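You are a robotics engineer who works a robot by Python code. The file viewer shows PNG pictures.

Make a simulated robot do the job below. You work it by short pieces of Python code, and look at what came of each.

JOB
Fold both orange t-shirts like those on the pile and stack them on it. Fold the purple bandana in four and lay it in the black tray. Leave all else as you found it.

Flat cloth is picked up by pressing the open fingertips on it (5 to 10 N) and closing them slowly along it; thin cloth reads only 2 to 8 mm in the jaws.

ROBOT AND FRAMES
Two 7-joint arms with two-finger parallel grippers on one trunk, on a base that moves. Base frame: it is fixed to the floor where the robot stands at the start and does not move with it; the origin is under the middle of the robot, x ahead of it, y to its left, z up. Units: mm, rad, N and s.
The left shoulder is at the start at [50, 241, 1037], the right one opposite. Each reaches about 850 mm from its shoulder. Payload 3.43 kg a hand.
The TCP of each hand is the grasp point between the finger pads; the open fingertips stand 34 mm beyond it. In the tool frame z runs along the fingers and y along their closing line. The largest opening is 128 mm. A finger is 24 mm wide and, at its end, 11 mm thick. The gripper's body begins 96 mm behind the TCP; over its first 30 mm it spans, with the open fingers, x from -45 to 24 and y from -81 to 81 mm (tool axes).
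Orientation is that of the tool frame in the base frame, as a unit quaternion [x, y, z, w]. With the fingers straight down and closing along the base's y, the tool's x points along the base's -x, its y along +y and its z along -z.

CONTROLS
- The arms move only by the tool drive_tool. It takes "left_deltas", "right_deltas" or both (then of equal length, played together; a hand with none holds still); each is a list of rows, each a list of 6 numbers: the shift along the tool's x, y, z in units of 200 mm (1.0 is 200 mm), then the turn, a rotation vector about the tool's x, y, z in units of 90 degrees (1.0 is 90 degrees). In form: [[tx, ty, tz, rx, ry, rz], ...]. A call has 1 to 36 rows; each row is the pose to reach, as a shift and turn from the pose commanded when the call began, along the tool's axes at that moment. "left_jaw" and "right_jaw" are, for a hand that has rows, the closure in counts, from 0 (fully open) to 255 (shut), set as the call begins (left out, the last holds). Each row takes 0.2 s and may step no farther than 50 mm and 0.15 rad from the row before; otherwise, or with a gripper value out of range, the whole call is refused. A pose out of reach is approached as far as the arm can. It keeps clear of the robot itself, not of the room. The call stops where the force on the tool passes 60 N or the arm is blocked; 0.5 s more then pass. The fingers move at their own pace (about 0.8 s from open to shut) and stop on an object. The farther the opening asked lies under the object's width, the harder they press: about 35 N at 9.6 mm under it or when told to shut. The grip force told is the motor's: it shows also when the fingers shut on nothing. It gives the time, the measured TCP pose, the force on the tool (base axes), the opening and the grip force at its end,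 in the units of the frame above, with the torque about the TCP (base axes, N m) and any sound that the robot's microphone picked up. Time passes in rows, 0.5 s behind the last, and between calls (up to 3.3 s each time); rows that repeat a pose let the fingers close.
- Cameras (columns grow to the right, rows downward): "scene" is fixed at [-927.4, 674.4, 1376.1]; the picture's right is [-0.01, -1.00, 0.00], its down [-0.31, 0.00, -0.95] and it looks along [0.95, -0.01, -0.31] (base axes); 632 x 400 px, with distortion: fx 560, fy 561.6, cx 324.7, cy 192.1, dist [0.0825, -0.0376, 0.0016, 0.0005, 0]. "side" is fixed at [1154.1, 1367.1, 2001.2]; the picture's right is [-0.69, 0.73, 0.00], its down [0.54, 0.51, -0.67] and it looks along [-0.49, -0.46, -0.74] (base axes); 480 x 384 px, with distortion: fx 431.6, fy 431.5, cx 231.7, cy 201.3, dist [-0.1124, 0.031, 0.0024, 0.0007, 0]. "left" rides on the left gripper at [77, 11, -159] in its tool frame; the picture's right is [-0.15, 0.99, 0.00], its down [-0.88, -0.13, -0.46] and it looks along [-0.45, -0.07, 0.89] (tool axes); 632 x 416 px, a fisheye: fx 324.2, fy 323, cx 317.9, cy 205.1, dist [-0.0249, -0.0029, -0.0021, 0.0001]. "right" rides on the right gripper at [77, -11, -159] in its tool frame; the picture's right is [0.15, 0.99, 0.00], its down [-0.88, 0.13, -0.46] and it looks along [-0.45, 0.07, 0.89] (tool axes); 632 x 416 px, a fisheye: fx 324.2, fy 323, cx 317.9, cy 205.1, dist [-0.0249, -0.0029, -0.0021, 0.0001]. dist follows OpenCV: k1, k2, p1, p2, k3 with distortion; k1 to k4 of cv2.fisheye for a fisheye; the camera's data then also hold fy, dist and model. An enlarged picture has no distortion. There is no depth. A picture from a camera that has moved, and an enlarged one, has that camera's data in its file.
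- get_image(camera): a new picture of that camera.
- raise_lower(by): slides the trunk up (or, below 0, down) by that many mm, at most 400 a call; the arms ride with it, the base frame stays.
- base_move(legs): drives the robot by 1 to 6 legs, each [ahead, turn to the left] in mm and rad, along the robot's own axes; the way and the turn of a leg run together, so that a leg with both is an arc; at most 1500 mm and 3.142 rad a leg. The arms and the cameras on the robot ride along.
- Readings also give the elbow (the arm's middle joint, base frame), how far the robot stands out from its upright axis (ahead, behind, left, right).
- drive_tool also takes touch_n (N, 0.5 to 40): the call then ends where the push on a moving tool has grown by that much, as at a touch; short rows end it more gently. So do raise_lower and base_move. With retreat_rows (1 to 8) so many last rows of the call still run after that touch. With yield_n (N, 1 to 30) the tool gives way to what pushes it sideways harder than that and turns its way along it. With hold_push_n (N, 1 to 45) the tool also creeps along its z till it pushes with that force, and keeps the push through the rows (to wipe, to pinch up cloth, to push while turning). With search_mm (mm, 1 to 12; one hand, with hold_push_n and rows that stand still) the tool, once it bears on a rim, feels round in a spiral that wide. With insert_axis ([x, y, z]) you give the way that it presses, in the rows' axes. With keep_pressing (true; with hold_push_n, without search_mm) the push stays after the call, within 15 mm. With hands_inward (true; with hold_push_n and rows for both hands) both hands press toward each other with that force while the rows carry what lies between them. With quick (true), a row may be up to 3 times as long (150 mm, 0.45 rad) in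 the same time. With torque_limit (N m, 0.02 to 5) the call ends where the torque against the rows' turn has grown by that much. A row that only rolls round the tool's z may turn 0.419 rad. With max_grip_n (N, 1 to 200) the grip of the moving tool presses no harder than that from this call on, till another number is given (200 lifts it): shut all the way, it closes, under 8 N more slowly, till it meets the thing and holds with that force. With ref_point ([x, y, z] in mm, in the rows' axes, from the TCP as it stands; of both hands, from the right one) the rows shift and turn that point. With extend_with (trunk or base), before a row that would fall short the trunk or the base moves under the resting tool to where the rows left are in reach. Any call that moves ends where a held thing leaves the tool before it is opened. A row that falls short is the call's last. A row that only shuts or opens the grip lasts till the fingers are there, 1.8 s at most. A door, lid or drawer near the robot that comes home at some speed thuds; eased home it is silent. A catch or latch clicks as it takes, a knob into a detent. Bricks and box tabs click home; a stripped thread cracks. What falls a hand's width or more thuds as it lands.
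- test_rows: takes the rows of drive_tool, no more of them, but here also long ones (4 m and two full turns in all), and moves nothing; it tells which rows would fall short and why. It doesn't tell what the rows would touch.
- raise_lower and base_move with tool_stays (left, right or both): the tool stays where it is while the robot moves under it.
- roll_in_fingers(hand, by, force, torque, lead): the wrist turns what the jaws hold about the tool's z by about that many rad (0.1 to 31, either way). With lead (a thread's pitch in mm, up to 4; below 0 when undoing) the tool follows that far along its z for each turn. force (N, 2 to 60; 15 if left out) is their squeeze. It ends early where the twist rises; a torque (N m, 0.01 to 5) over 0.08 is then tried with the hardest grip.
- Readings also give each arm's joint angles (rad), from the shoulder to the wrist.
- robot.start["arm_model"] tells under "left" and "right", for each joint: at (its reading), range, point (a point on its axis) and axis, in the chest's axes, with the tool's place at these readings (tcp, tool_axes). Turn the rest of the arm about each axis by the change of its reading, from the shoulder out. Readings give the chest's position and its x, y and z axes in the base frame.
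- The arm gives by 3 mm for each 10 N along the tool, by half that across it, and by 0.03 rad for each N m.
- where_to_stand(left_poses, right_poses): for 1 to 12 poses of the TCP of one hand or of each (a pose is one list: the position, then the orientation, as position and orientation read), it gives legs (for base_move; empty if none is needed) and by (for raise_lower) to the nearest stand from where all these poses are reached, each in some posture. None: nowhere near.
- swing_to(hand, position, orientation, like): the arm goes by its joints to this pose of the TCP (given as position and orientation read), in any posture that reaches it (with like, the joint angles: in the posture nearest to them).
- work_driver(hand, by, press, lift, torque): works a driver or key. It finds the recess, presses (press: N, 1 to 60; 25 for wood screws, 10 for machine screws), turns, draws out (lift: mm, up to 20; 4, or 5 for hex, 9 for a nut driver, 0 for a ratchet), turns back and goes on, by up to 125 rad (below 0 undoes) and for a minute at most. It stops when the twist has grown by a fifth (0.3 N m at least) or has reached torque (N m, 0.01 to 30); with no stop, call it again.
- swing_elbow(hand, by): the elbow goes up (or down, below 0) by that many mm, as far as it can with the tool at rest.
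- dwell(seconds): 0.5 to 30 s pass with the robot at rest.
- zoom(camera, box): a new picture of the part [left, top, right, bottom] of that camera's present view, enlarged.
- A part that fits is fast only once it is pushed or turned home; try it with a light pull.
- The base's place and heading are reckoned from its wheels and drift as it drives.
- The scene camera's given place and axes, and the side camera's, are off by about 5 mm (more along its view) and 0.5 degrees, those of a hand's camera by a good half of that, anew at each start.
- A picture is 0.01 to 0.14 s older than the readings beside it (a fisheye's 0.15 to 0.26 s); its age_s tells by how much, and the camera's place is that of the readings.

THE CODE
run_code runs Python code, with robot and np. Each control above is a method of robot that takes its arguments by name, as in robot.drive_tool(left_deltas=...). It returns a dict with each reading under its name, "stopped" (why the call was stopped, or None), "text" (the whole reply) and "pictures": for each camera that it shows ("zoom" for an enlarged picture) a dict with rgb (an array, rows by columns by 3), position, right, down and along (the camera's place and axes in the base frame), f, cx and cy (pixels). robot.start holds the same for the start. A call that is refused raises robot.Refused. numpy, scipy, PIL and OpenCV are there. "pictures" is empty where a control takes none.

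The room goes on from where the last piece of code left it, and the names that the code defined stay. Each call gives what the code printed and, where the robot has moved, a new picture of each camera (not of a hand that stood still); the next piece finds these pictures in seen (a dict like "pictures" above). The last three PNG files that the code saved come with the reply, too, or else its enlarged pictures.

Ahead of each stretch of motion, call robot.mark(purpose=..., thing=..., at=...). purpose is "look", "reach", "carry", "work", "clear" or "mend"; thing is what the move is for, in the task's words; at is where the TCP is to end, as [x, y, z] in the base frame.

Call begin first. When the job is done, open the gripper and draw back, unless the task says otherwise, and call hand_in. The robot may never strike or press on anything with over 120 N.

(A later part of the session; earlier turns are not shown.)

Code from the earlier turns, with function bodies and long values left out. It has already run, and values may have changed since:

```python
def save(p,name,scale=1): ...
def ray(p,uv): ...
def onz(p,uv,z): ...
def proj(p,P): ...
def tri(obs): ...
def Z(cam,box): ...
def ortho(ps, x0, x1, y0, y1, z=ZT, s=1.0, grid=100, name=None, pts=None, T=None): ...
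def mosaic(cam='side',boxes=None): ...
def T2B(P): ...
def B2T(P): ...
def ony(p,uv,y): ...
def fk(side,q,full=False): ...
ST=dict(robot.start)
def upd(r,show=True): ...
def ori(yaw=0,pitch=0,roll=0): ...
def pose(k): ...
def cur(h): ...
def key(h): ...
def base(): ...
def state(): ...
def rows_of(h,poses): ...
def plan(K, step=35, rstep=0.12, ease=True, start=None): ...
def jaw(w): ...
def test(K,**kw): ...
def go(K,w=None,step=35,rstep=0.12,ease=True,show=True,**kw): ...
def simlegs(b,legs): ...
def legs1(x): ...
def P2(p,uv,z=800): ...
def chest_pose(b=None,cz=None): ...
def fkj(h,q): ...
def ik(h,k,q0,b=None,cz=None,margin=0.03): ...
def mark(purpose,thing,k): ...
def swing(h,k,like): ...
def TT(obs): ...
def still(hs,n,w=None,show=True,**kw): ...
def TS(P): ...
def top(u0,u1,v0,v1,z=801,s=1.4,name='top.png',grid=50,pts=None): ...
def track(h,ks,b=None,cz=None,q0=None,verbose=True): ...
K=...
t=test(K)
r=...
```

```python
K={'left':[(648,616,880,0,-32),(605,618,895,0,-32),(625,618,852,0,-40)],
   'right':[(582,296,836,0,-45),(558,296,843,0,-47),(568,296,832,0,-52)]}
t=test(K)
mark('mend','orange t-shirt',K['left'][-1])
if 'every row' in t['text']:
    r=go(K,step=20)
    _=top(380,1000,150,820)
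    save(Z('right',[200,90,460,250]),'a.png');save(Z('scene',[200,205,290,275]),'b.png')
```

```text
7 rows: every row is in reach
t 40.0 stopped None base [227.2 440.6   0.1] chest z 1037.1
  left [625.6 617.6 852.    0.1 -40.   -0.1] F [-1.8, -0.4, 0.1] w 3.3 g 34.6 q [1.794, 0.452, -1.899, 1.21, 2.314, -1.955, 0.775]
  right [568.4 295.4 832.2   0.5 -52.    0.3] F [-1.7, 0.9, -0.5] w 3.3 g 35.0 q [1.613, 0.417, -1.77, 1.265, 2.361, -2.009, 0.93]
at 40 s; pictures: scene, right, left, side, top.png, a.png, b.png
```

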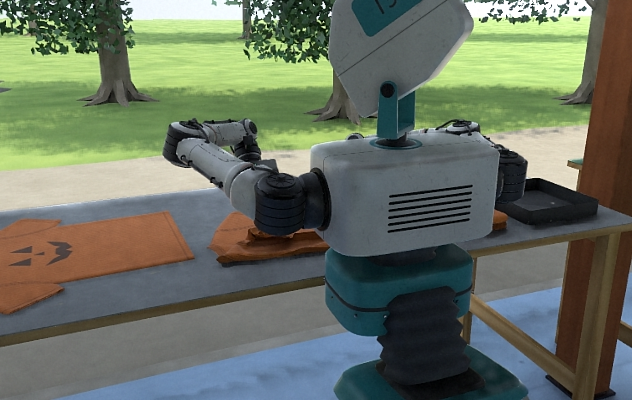

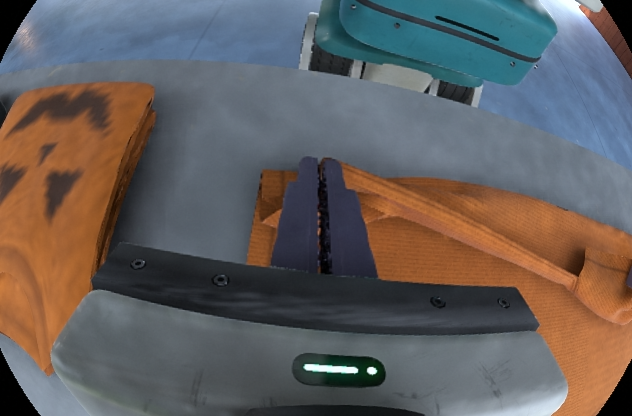

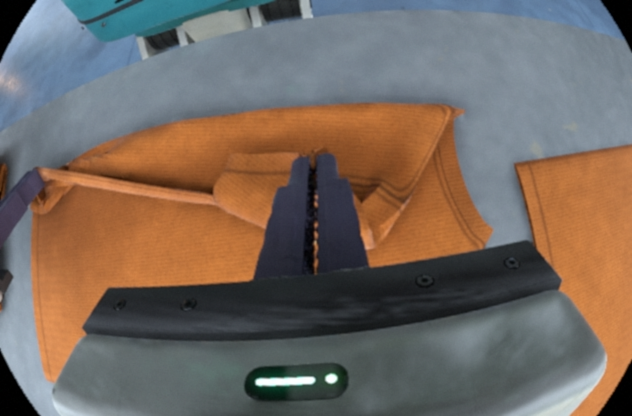

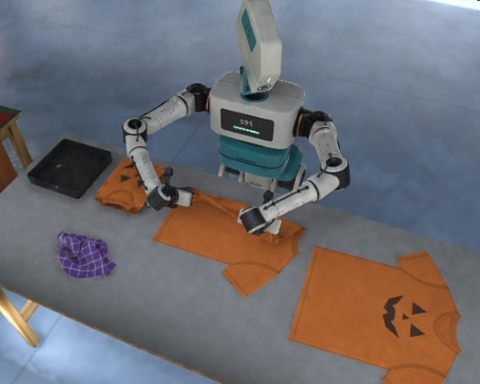

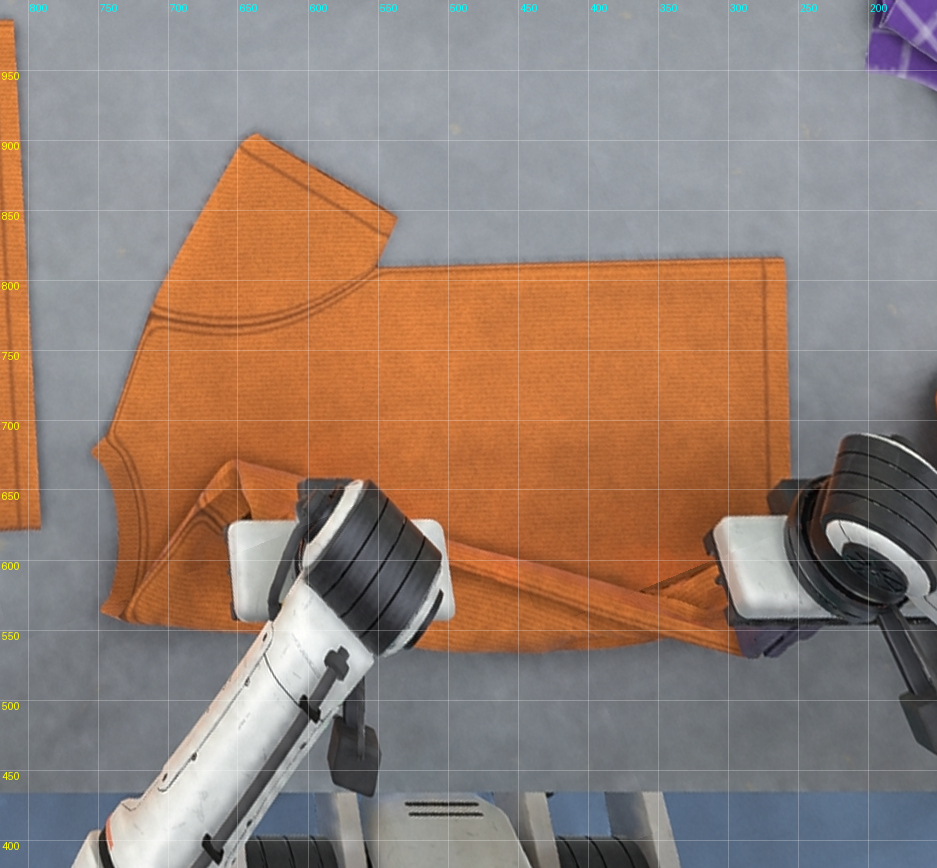

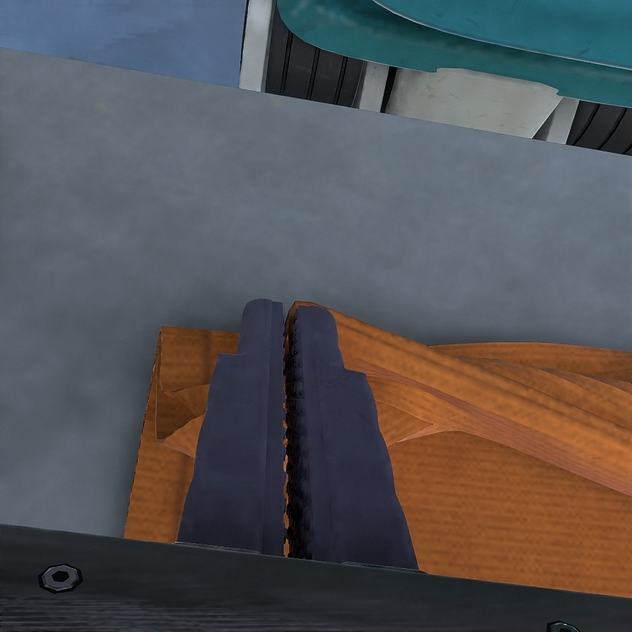

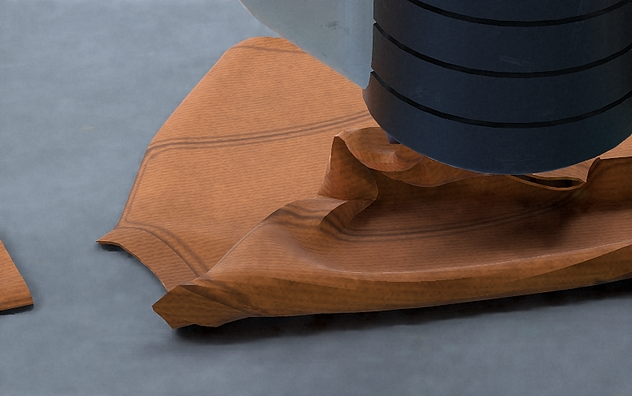

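```python
mark('mend','orange t-shirt',(466,298,806))
K={'left':[(590,616,925,0,-30),(520,614,935,5,-15)],
   'right':[(560,297,855,0,-30),(548,298,850,0,0)]}
t=test(K)
if 'every row' in t['text']:
    r=go(K,step=25)
    r=upd(robot.base_move(legs=[[-60,0]]))
    K={'left':[(415,612,895,12,-15),(392,612,865,18,-18)],
       'right':[(470,298,825,0,0),(464,298,807,0,0)]}
    t=test(K)
    if 'every row' in t['text']:
        r=go(K,step=20)
_=top(380,1000,150,820)
```

```text
10 rows: every row is in reach
t 42.5 stopped None base [227.2 440.6  -0. ] chest z 1036.7
  left [520.2 614.  935.2   4.6 -15.1   0. ] F [0.2, -0.7, -0.6] w 3.3 g 35.2 q [2.227, 0.808, -1.789, 2.033, 2.34, -1.691, 1.293]
  right [548.5 298.5 849.6  -0.3  -0.2  -0.1] F [0.6, 0.0, -0.2] w 3.3 g 35.3 q [1.958, 0.744, -1.669, 2.238, 1.899, -1.531, 1.471]
t 44.0 stopped None base [170.7 442.7  -0.1] chest z 1036.7
  left [461.  614.4 935.3   4.7 -15.3   0.1] F [-1.1, -0.5, 0.4] w 3.3 g 34.9 q [2.225, 0.808, -1.789, 2.03, 2.342, -1.693, 1.292]
  right [489.1 298.4 849.7  -0.3  -0.3  -0.2] F [-1.5, -2.6, -0.5] w 3.3 g 35.0 q [1.957, 0.744, -1.669, 2.236, 1.901, -1.532, 1.47]
4 rows: every row is in reach
t 45.9 stopped None base [170.4 442.7  -0.1] chest z 1036.7
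  left [391.6 612.1 864.7  17.9 -17.9  -0. ] F [-1.6, -0.1, 0.3] w 3.3 g 35.2 q [2.169, 0.965, -1.868, 2.363, 2.264, -1.464, 1.62]
  right [463.6 297.6 806.9  -0.3  -0.3  -0.2] F [-0.1, 0.9, 1.4] w 3.3 g 35.5 q [1.883, 0.756, -1.726, 2.356, 1.78, -1.459, 1.569]
at 46 s; pictures: scene, right, left, side, top.png
```

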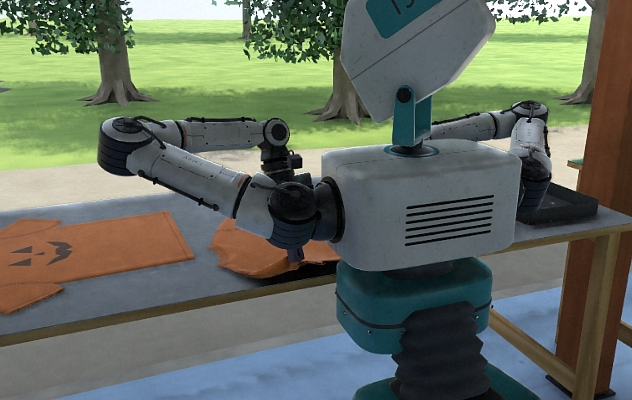

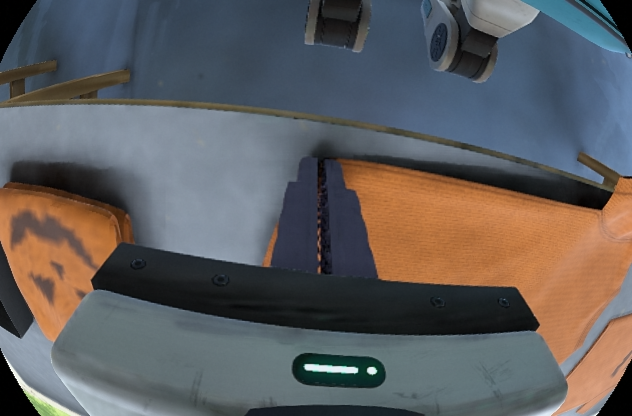

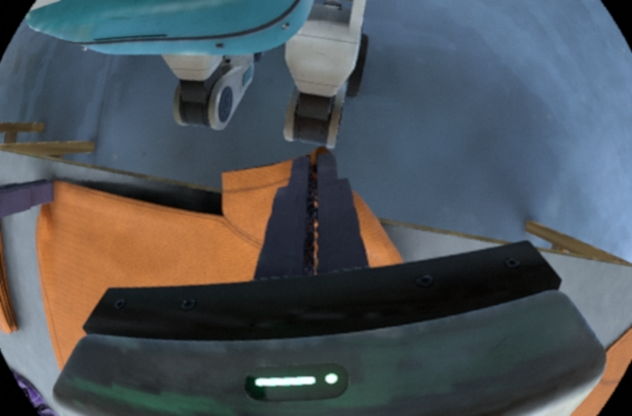

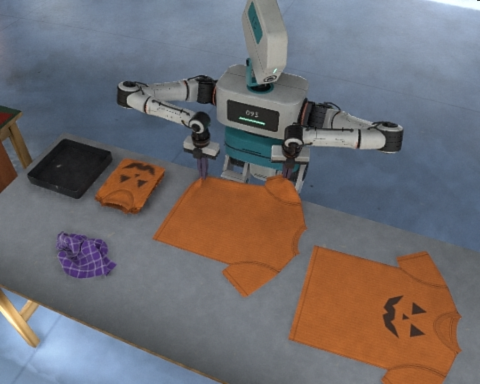

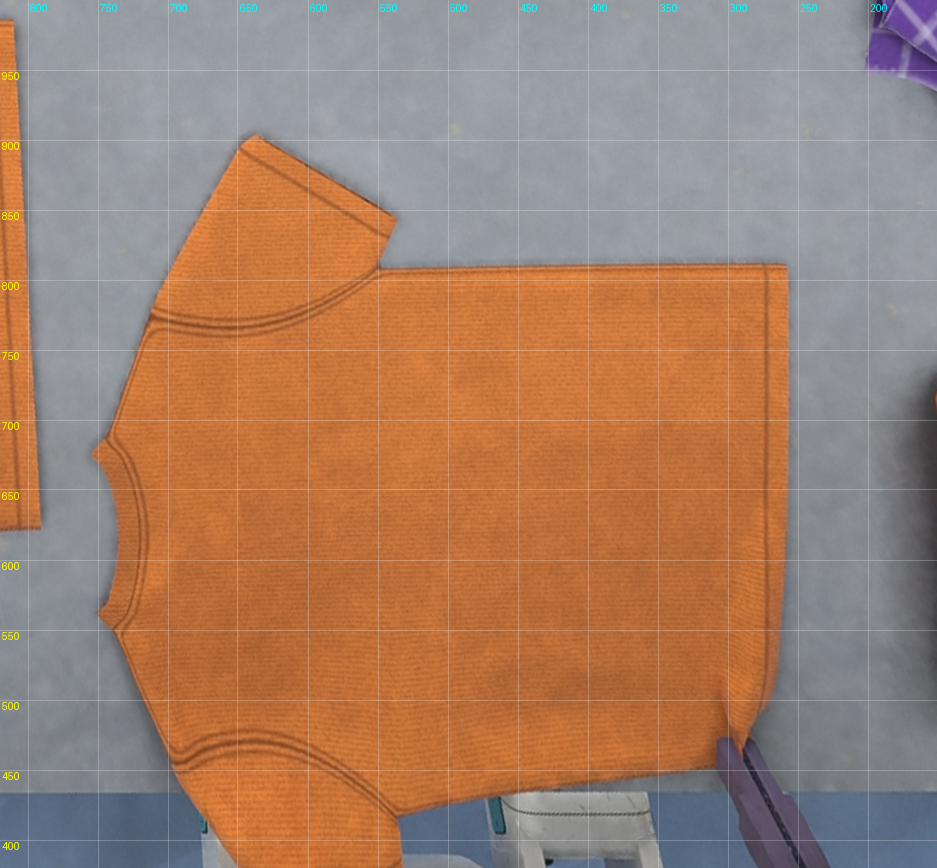

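```python
mark('mend','orange t-shirt',(470,282,830,90))
def release(K,w,hold=2,step=35,rstep=0.13,**kw):
    P=plan(K,step,rstep);a={}
    for h in P:
        a[h+'_deltas']=([[0.]*6]*hold+rows_of(h,P[h]))
        a[h+'_jaw']=jaw(w)
    return upd(robot.drive_tool(**a,**kw))
K={'right':[(464,292,830,5),(470,282,835,90)]}
t=test(K)
r=release(K,30,hold=3)
_=ortho([robot.get_image(camera='right')['pictures']['right']],400,650,150,420,z=802,s=2.5,grid=25,name='a.png',T=T2B)
_=top(380,1000,150,820)
```

```text
15 rows: every row is in reach
t 50.4 stopped None base [170.4 442.7  -0.1] chest z 1037.2
  left [391.8 612.  864.9  17.9 -17.9  -0. ] F [-1.6, 0.0, 0.4] w 3.3 g 35.2 q [2.168, 0.963, -1.868, 2.363, 2.262, -1.464, 1.62]
  right [470.1 282.5 834.7  90.3   0.1  -0.1] F [-1.7, 0.2, -1.4] w 30.3 g 0.0 q [1.815, 0.826, -1.553, 2.34, 1.826, -1.595, -0.063]
at 50 s; pictures: scene, right, side, a.png, top.png
```

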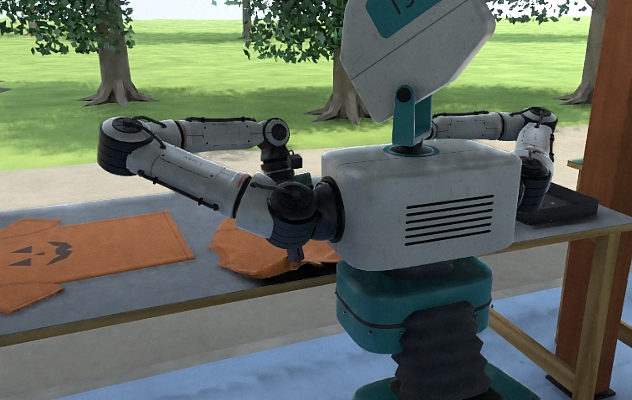

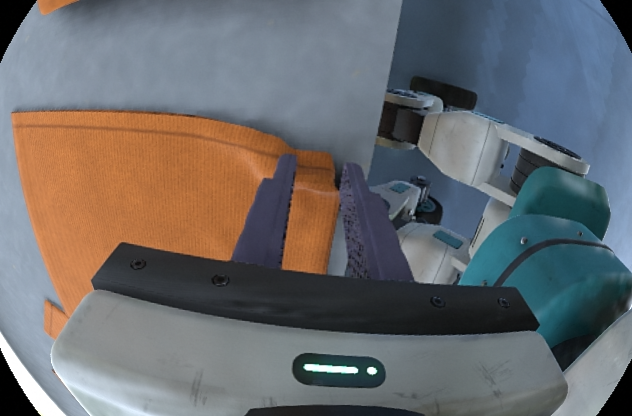

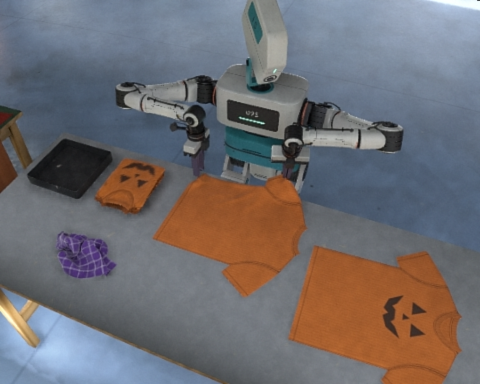

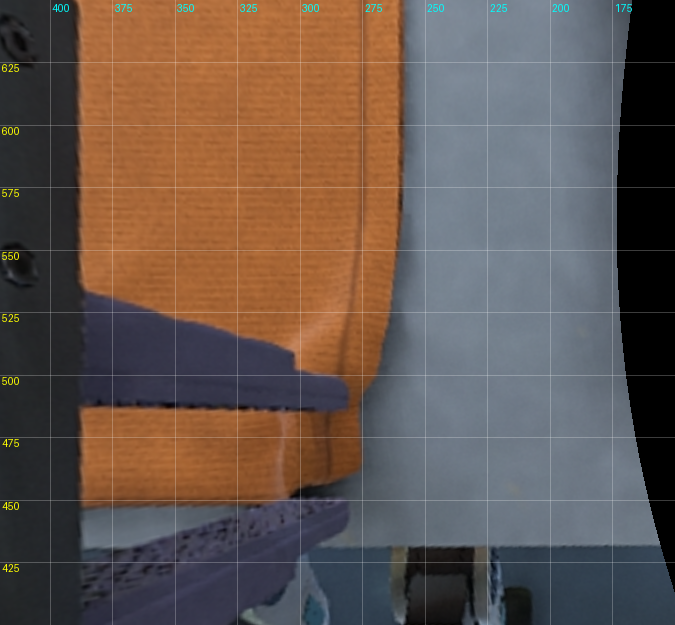

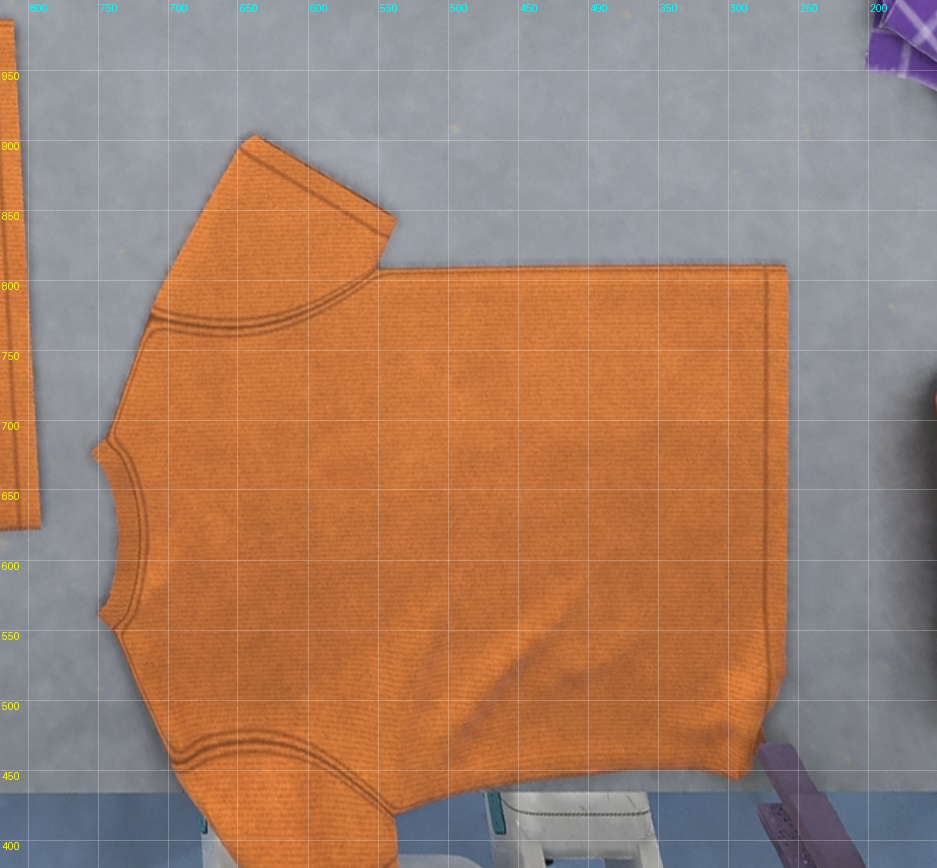

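```python
g=(472,293,806,90)
mark('reach','orange t-shirt',g)
r=go({'right':[g]},step=20,show=False)
r=still(('right',),4,hold_push_n=7)
a=Z('right',[240,110,400,230])
r=still(('right',),5,w=0,hold_push_n=7)
b=Z('right',[240,110,400,230])
save(a,'a.png');save(b,'b.png');_=top(380,1000,150,820)
```

```text
t 52.6 stopped None base [170.4 442.7  -0.1] chest z 1035.8
  left [391.6 611.9 864.9  17.9 -17.8  -0.1] F [-1.5, -0.2, 0.3] w 3.3 g 35.4 q [2.196, 0.958, -1.89, 2.361, 2.272, -1.456, 1.609]
  right [472.3 293.2 803.6  89.8   0.   -0.3] F [-1.3, 0.5, 5.4] w 30.0 g 0.0 q [1.777, 0.782, -1.632, 2.342, 1.73, -1.529, -0.021]
t 55.0 stopped None base [170.4 442.7  -0.1] chest z 1035.8
  left [391.5 612.  865.   17.9 -17.8  -0.1] F [-1.6, -0.1, 0.4] w 3.3 g 35.3 q [2.196, 0.958, -1.89, 2.361, 2.272, -1.456, 1.609]
  right [472.8 293.3 803.5  89.8   0.2  -0.3] F [-0.6, -0.5, 8.3] w 3.3 g 35.1 q [1.773, 0.785, -1.63, 2.342, 1.728, -1.529, -0.023]
at 55 s; pictures: scene, right, side, a.png, b.png, top.png
```

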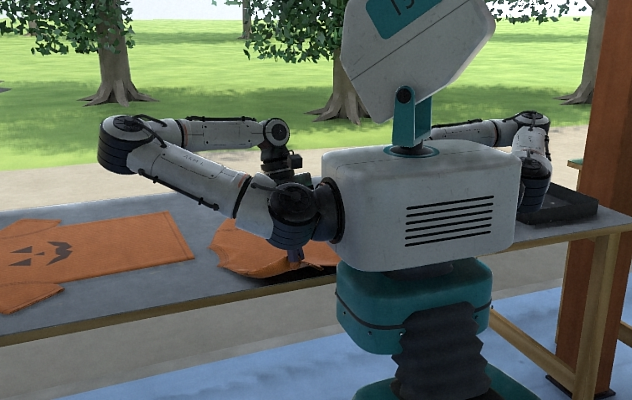

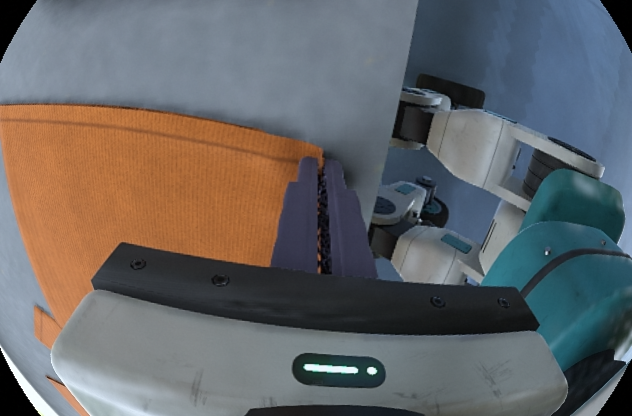

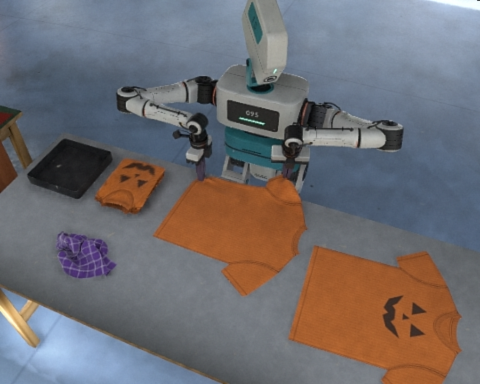

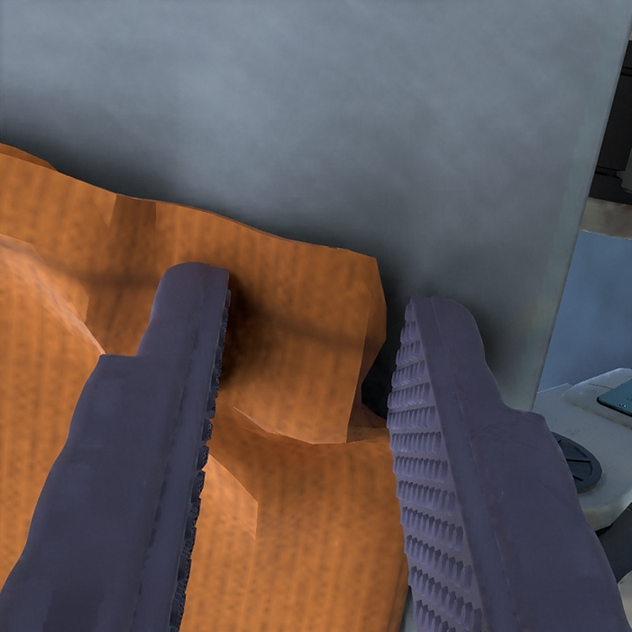

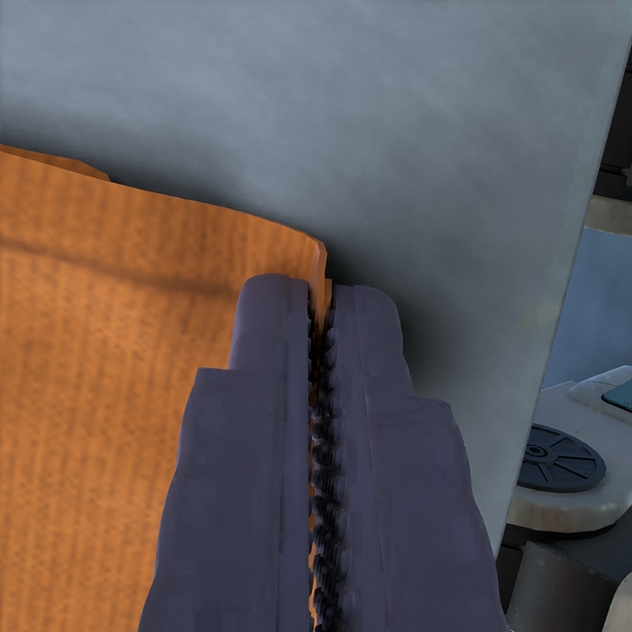

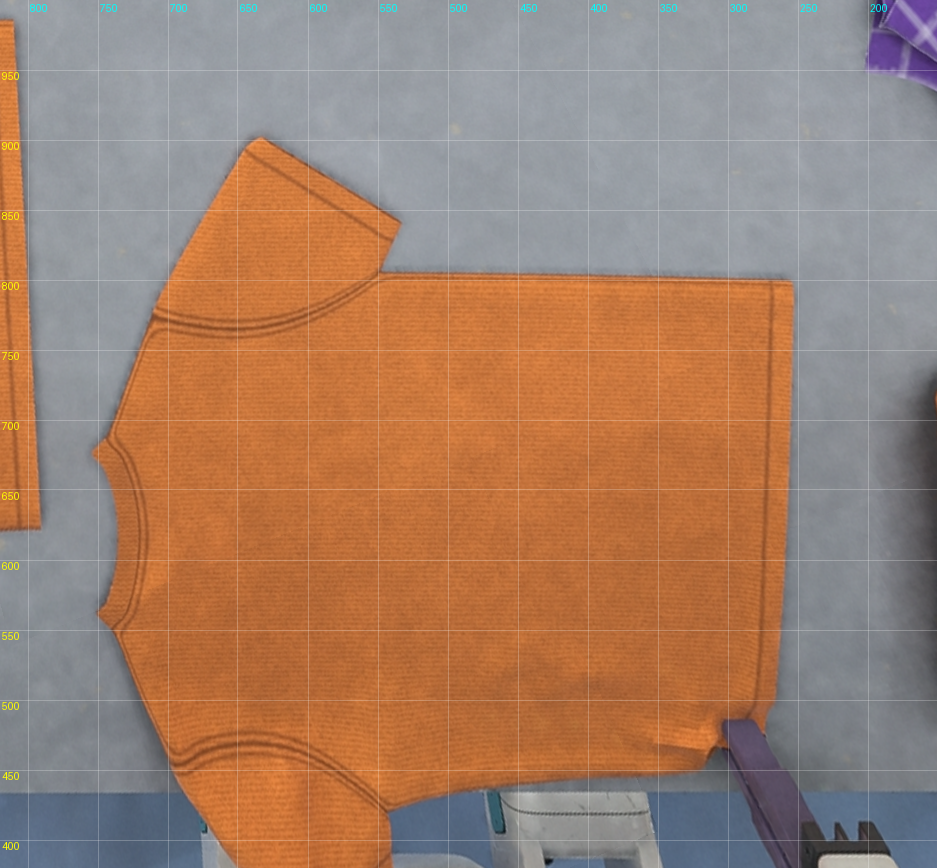

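```python
K={'left':[(440,618,885,10,-22),(520,622,890,-5,-32),(575,624,865,-15,-38),(603,625,832,-20,-40)],
   'right':[(482,294,820,90,0,5),(510,295,836,90,0,18),(537,295,832,90,0,30),(553,295,822,90,0,38)]}
t=test(K)
mark('work','orange t-shirt',K['left'][-1])
if 'every row' in t['text']:
    r=go(K,step=22)
    _=top(380,1000,150,820,z=808)
    save(Z('right',[200,90,460,250]),'a.png');save(Z('scene',[200,205,290,275]),'b.png')
```

```text
9 rows: every row is in reach
t 58.2 stopped None base [170.4 442.7  -0.1] chest z 1036.8
  left [603.4 625.1 831.6 -19.8 -40.2   0.2] F [-1.1, -1.1, 0.7] w 3.3 g 34.8 q [1.799, 0.209, -2.079, 0.958, 2.236, -2.014, 0.319]
  right [552.1 295.1 818.8  90.1   0.2  38.1] F [-2.0, 0.5, 1.8] w 3.0 g 34.8 q [1.669, 0.431, -1.752, 1.292, 2.203, -1.901, -0.679]
at 58 s; pictures: scene, right, left, side, top.png, a.png, b.png
```

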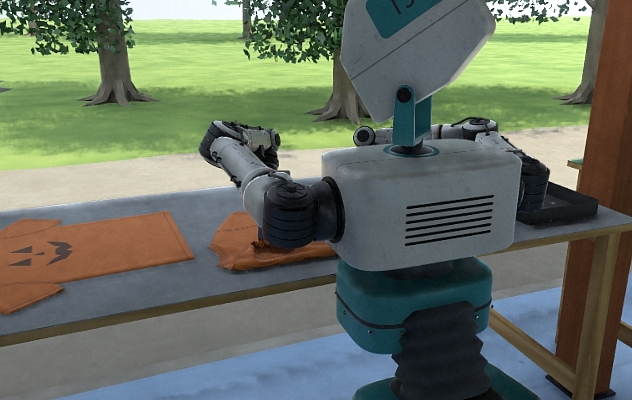

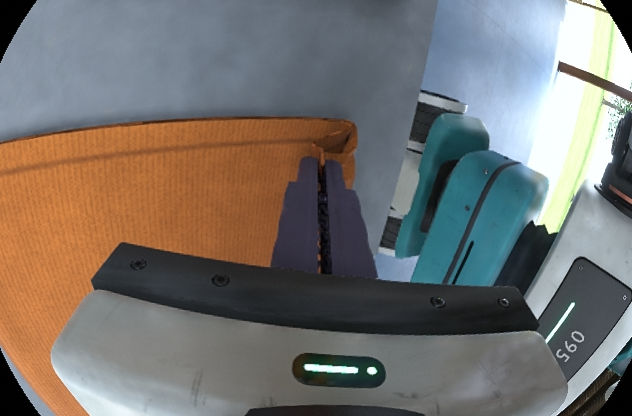

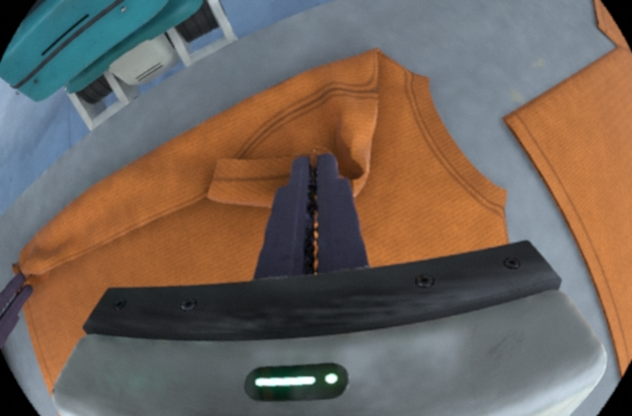

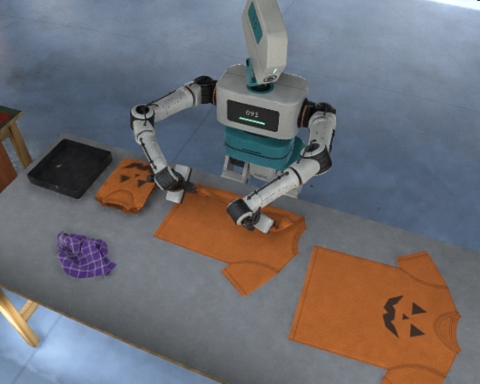

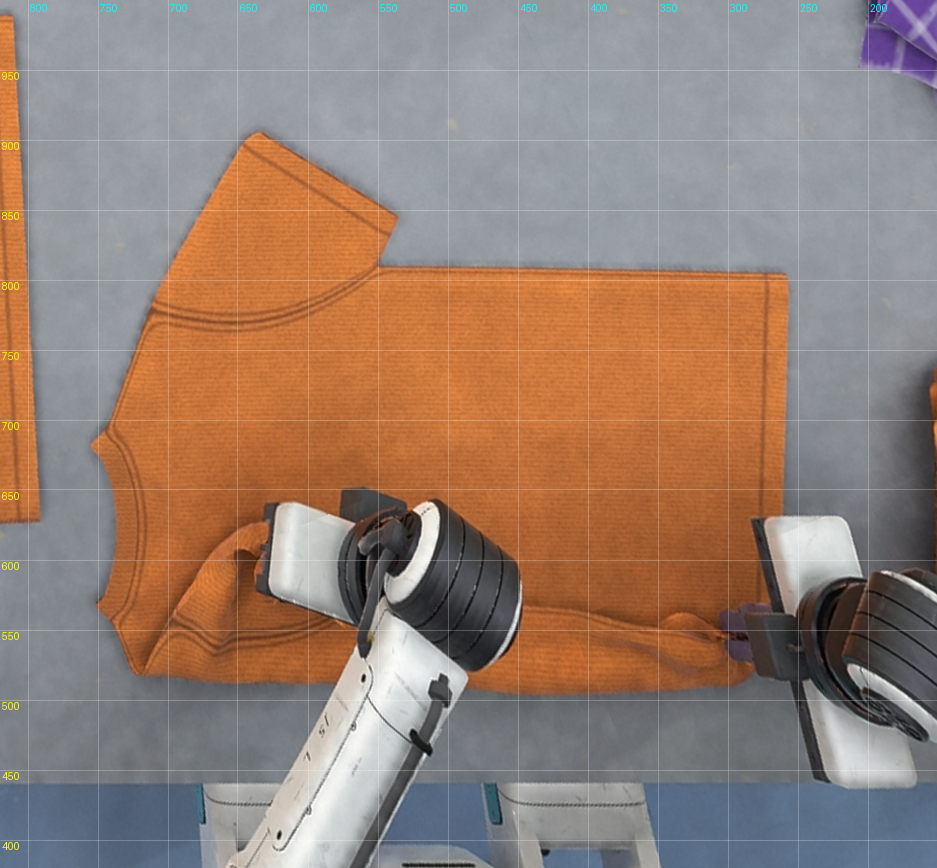

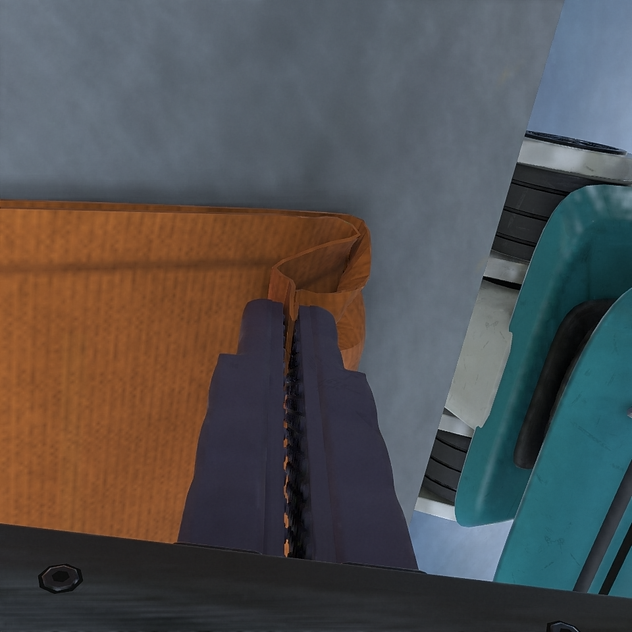

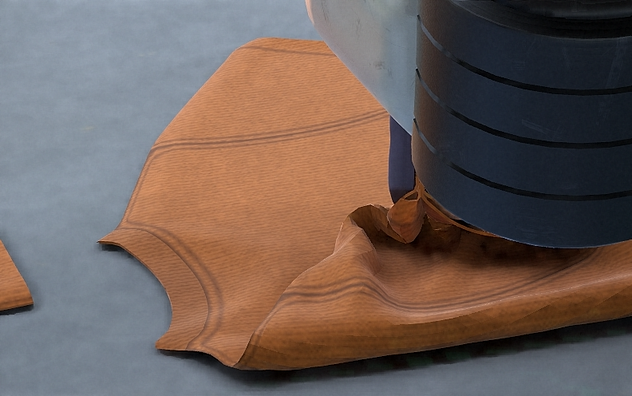

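```python
print(P2(seen['left'],[(377,48),(330,63),(250,100),(150,156),(60,214)],810).round())
print(P2(seen['right'],[(357,135),(355,170)],810).round())
print(P2(seen['left'],[(428,77),(507,191)],802).round())
```

```text
[[515. 724. 810.]
 [511. 680. 810.]
 [511. 607. 810.]
 [510. 508. 810.]
 [502. 381. 810.]]
[[514. 271. 810.]
 [508. 299. 810.]]
[[557. 751. 802.]
 [673. 754. 802.]]
at 58 s; pictures: none, as the robot has not moved
```

```python
K={'left':[(621,625,826,-20,-36)],'right':[(573,291,819,90,0,38)]}
t=test(K)
if 'every row' in t['text']:
    r=go(K,step=12,show=False)
    K={'left':[(645,620,860,-25,-22),(665,620,885,-50,0)],'right':[(592,291,840,90,0,35),(640,285,885,90,0,10)]}
    mark('clear','orange t-shirt',K['left'][-1])
    r=release(K,26,hold=3)
    _=top(380,1000,150,820,z=803)
    save(Z('scene',[200,205,330,285]),'b.png')
```

```text
1 rows: every row is in reach
t 67.0 stopped None base [170.4 442.7  -0.1] chest z 1036.7
  left [665.2 620.5 884.8 -49.8  -0.1   0.1] F [-1.4, -0.1, -0.9] w 26.4 g 0.1 q [2.058, 0.595, -1.906, 1.541, 1.969, -1.545, 0.009]
  right [640.9 285.1 885.4  89.9  -0.1  10.2] F [-1.7, 0.5, -0.5] w 26.1 g 0.0 q [1.92, 0.494, -1.745, 1.395, 2.009, -1.735, -0.679]
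at 67 s; pictures: scene, right, left, side, top.png, b.png
```

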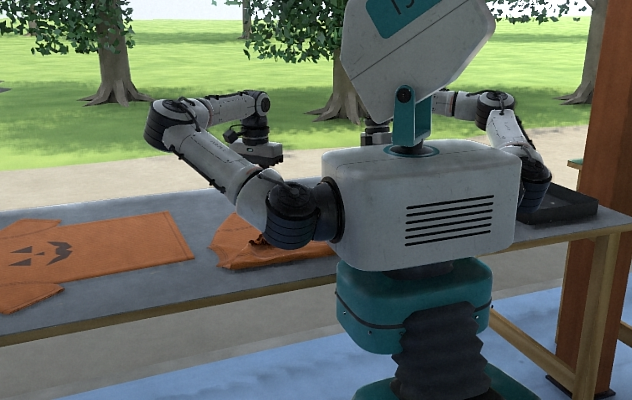

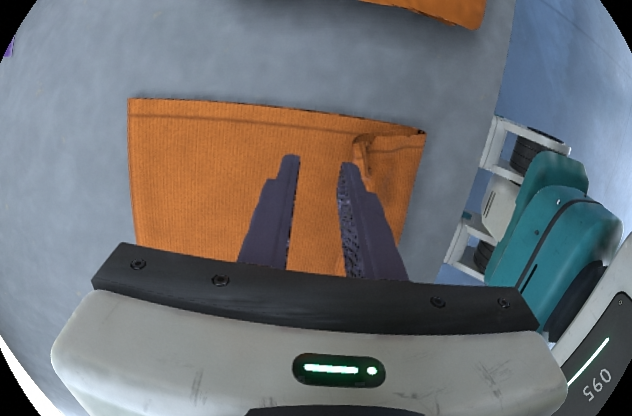

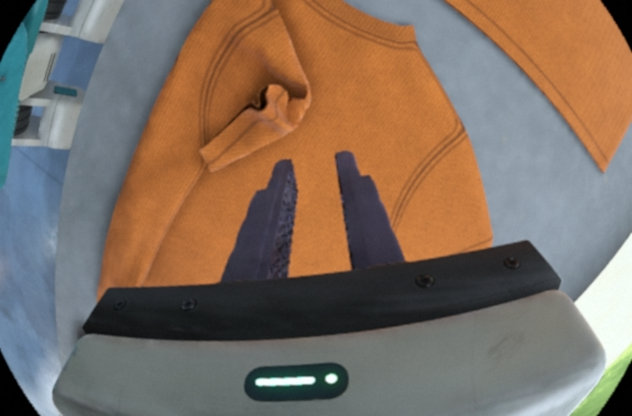

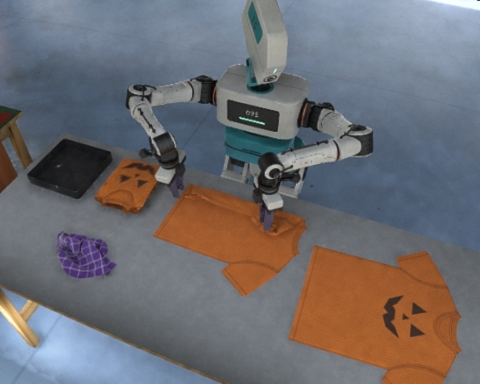

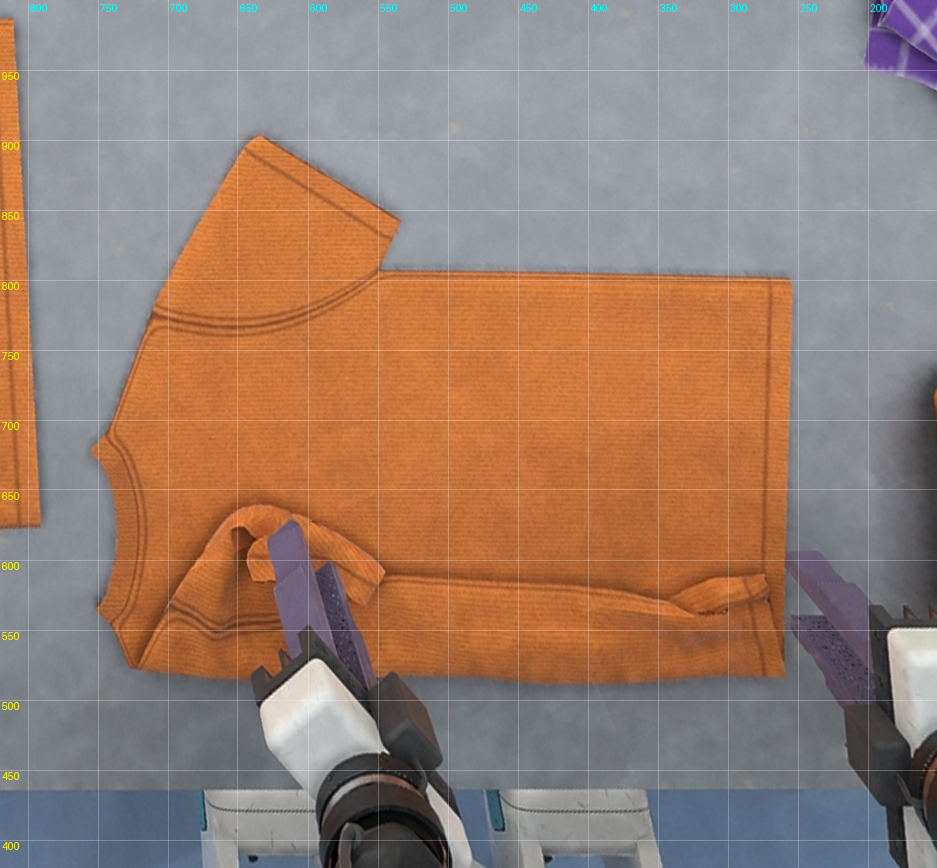

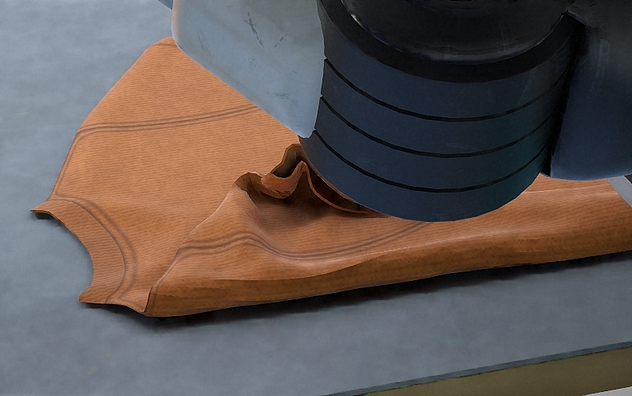

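```python
a=Z('left',[170,30,350,200]);b=Z('right',[310,90,450,230]);c=Z('side',[240,200,300,248])
```

```text
at 67 s; pictures: 127_zoom.png, 128_zoom.png, 129_zoom.png
```

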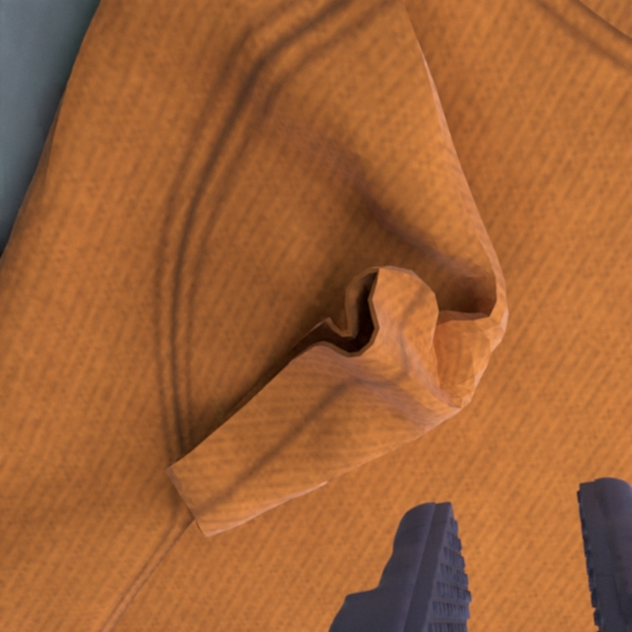

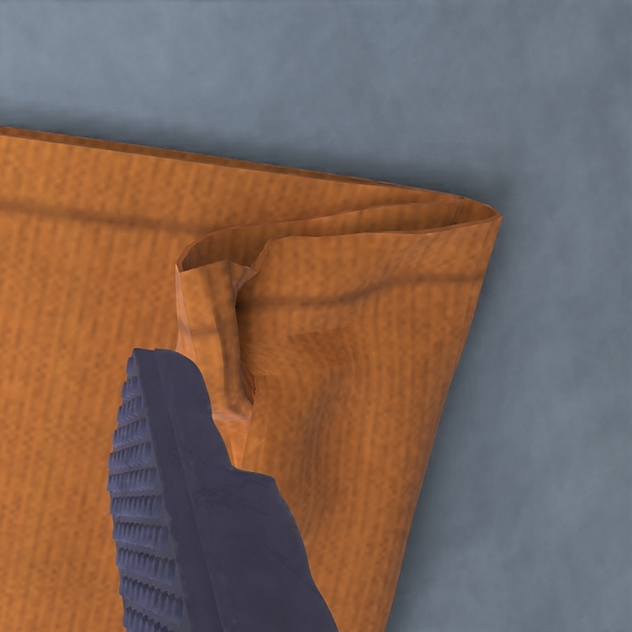

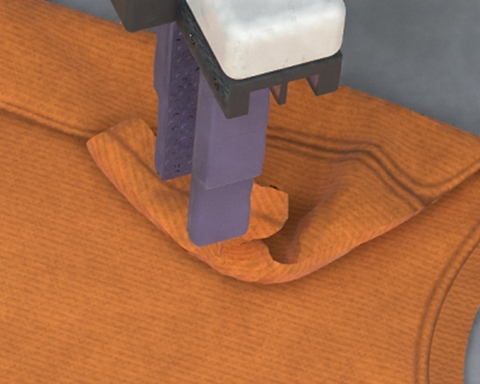

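```python
K={'left':[(600,626,868,-80),(570,628,835,-90),(572,628,812,-90),(620,624,810,-90),(690,616,809,-90),(715,620,850,-90)],
   'right':[(580,295,862,90),(553,298,835,90),(555,298,811,90),(580,298,809,90),(615,298,808,90),(670,285,850,90)]}
t=test(K)
mark('work','orange t-shirt',K['left'][-1])
if 'every row' in t['text']:
    r=go(K,w=0,step=20)
    _=top(380,1000,150,820,z=803)
    save(Z('scene',[200,205,330,285]),'b.png')
```

```text
14 rows: every row is in reach
t 71.3 stopped None base [170.4 442.7  -0.1] chest z 1036.8
  left [714.6 619.7 849.9 -90.2   0.2   0.1] F [-0.5, -0.6, -0.5] w 0.0 g 27.1 q [1.911, 0.513, -1.859, 1.325, 1.887, -1.531, -0.806]
  right [669.7 284.9 849.6  89.9   0.3  -0.1] F [0.4, 0.0, 0.5] w 0.0 g 27.7 q [1.895, 0.55, -1.778, 1.529, 1.848, -1.546, -0.628]
at 71 s; pictures: scene, right, left, side, top.png, b.png
```

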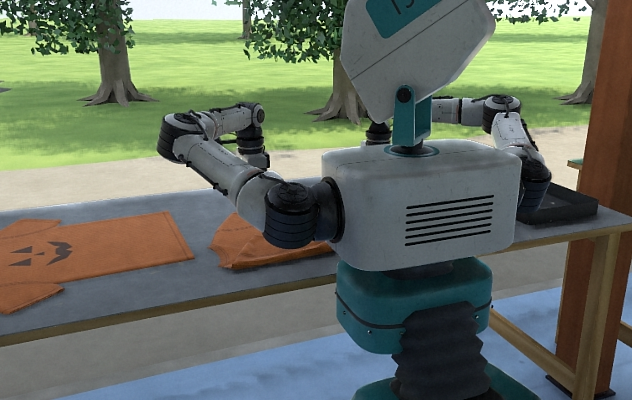

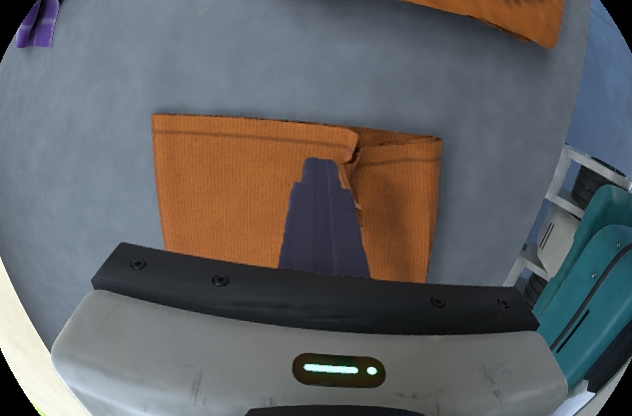

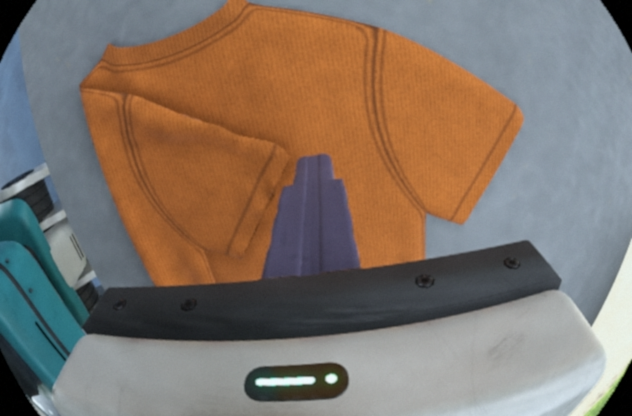

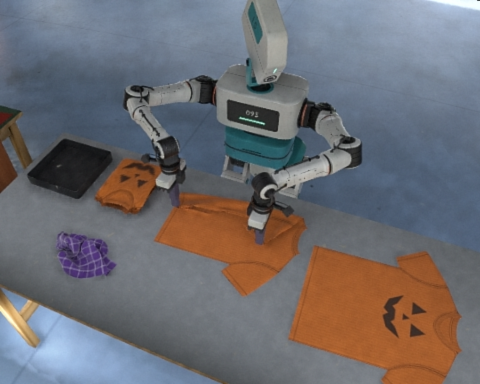

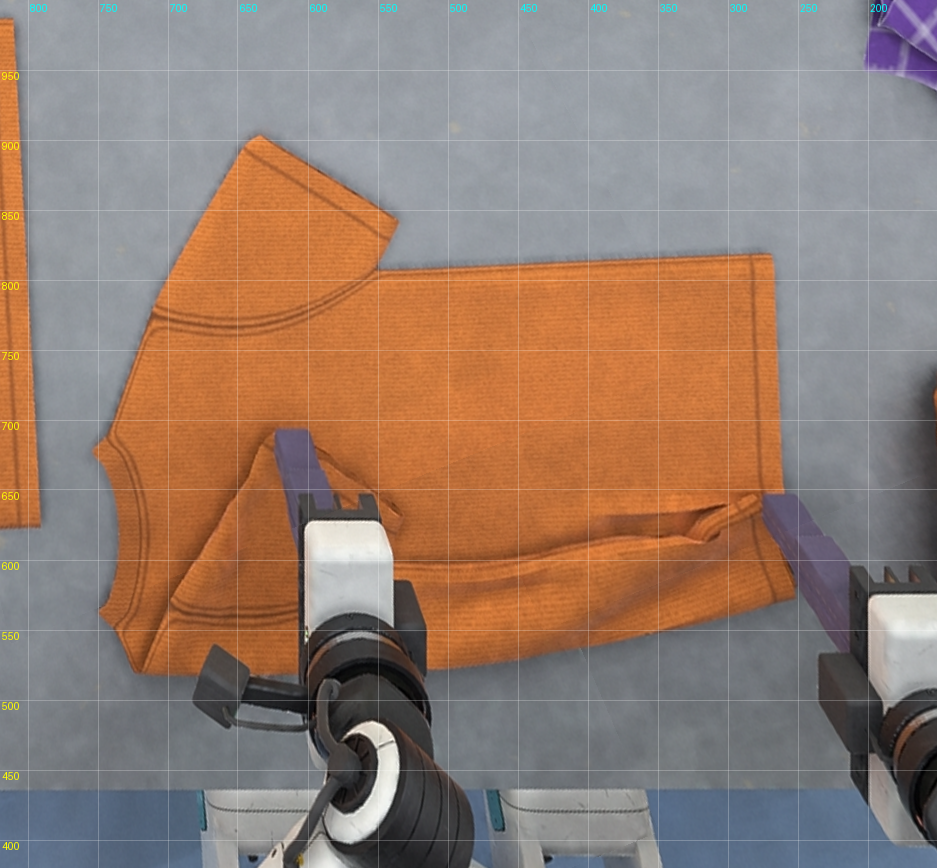

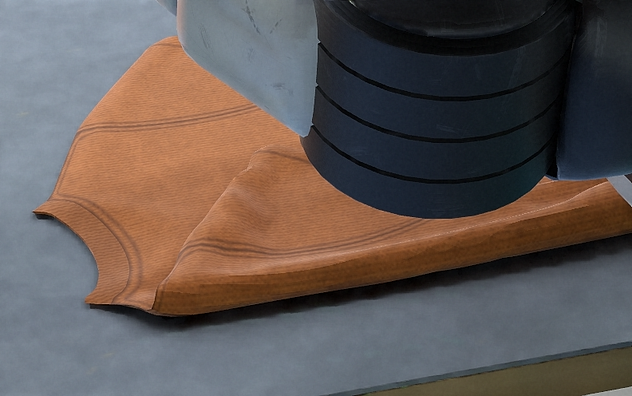

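```python
b=Z('right',[300,90,470,230]);c=Z('side',[155,180,225,236])
print(P2(seen['right'],[(441,139),(357,133),(153,114),(430,270)],805).round())
```

```text
[[575. 255. 805.]
 [643. 263. 805.]
 [807. 265. 805.]
 [544. 383. 805.]]
at 71 s; pictures: 139_zoom.png, 140_zoom.png
```

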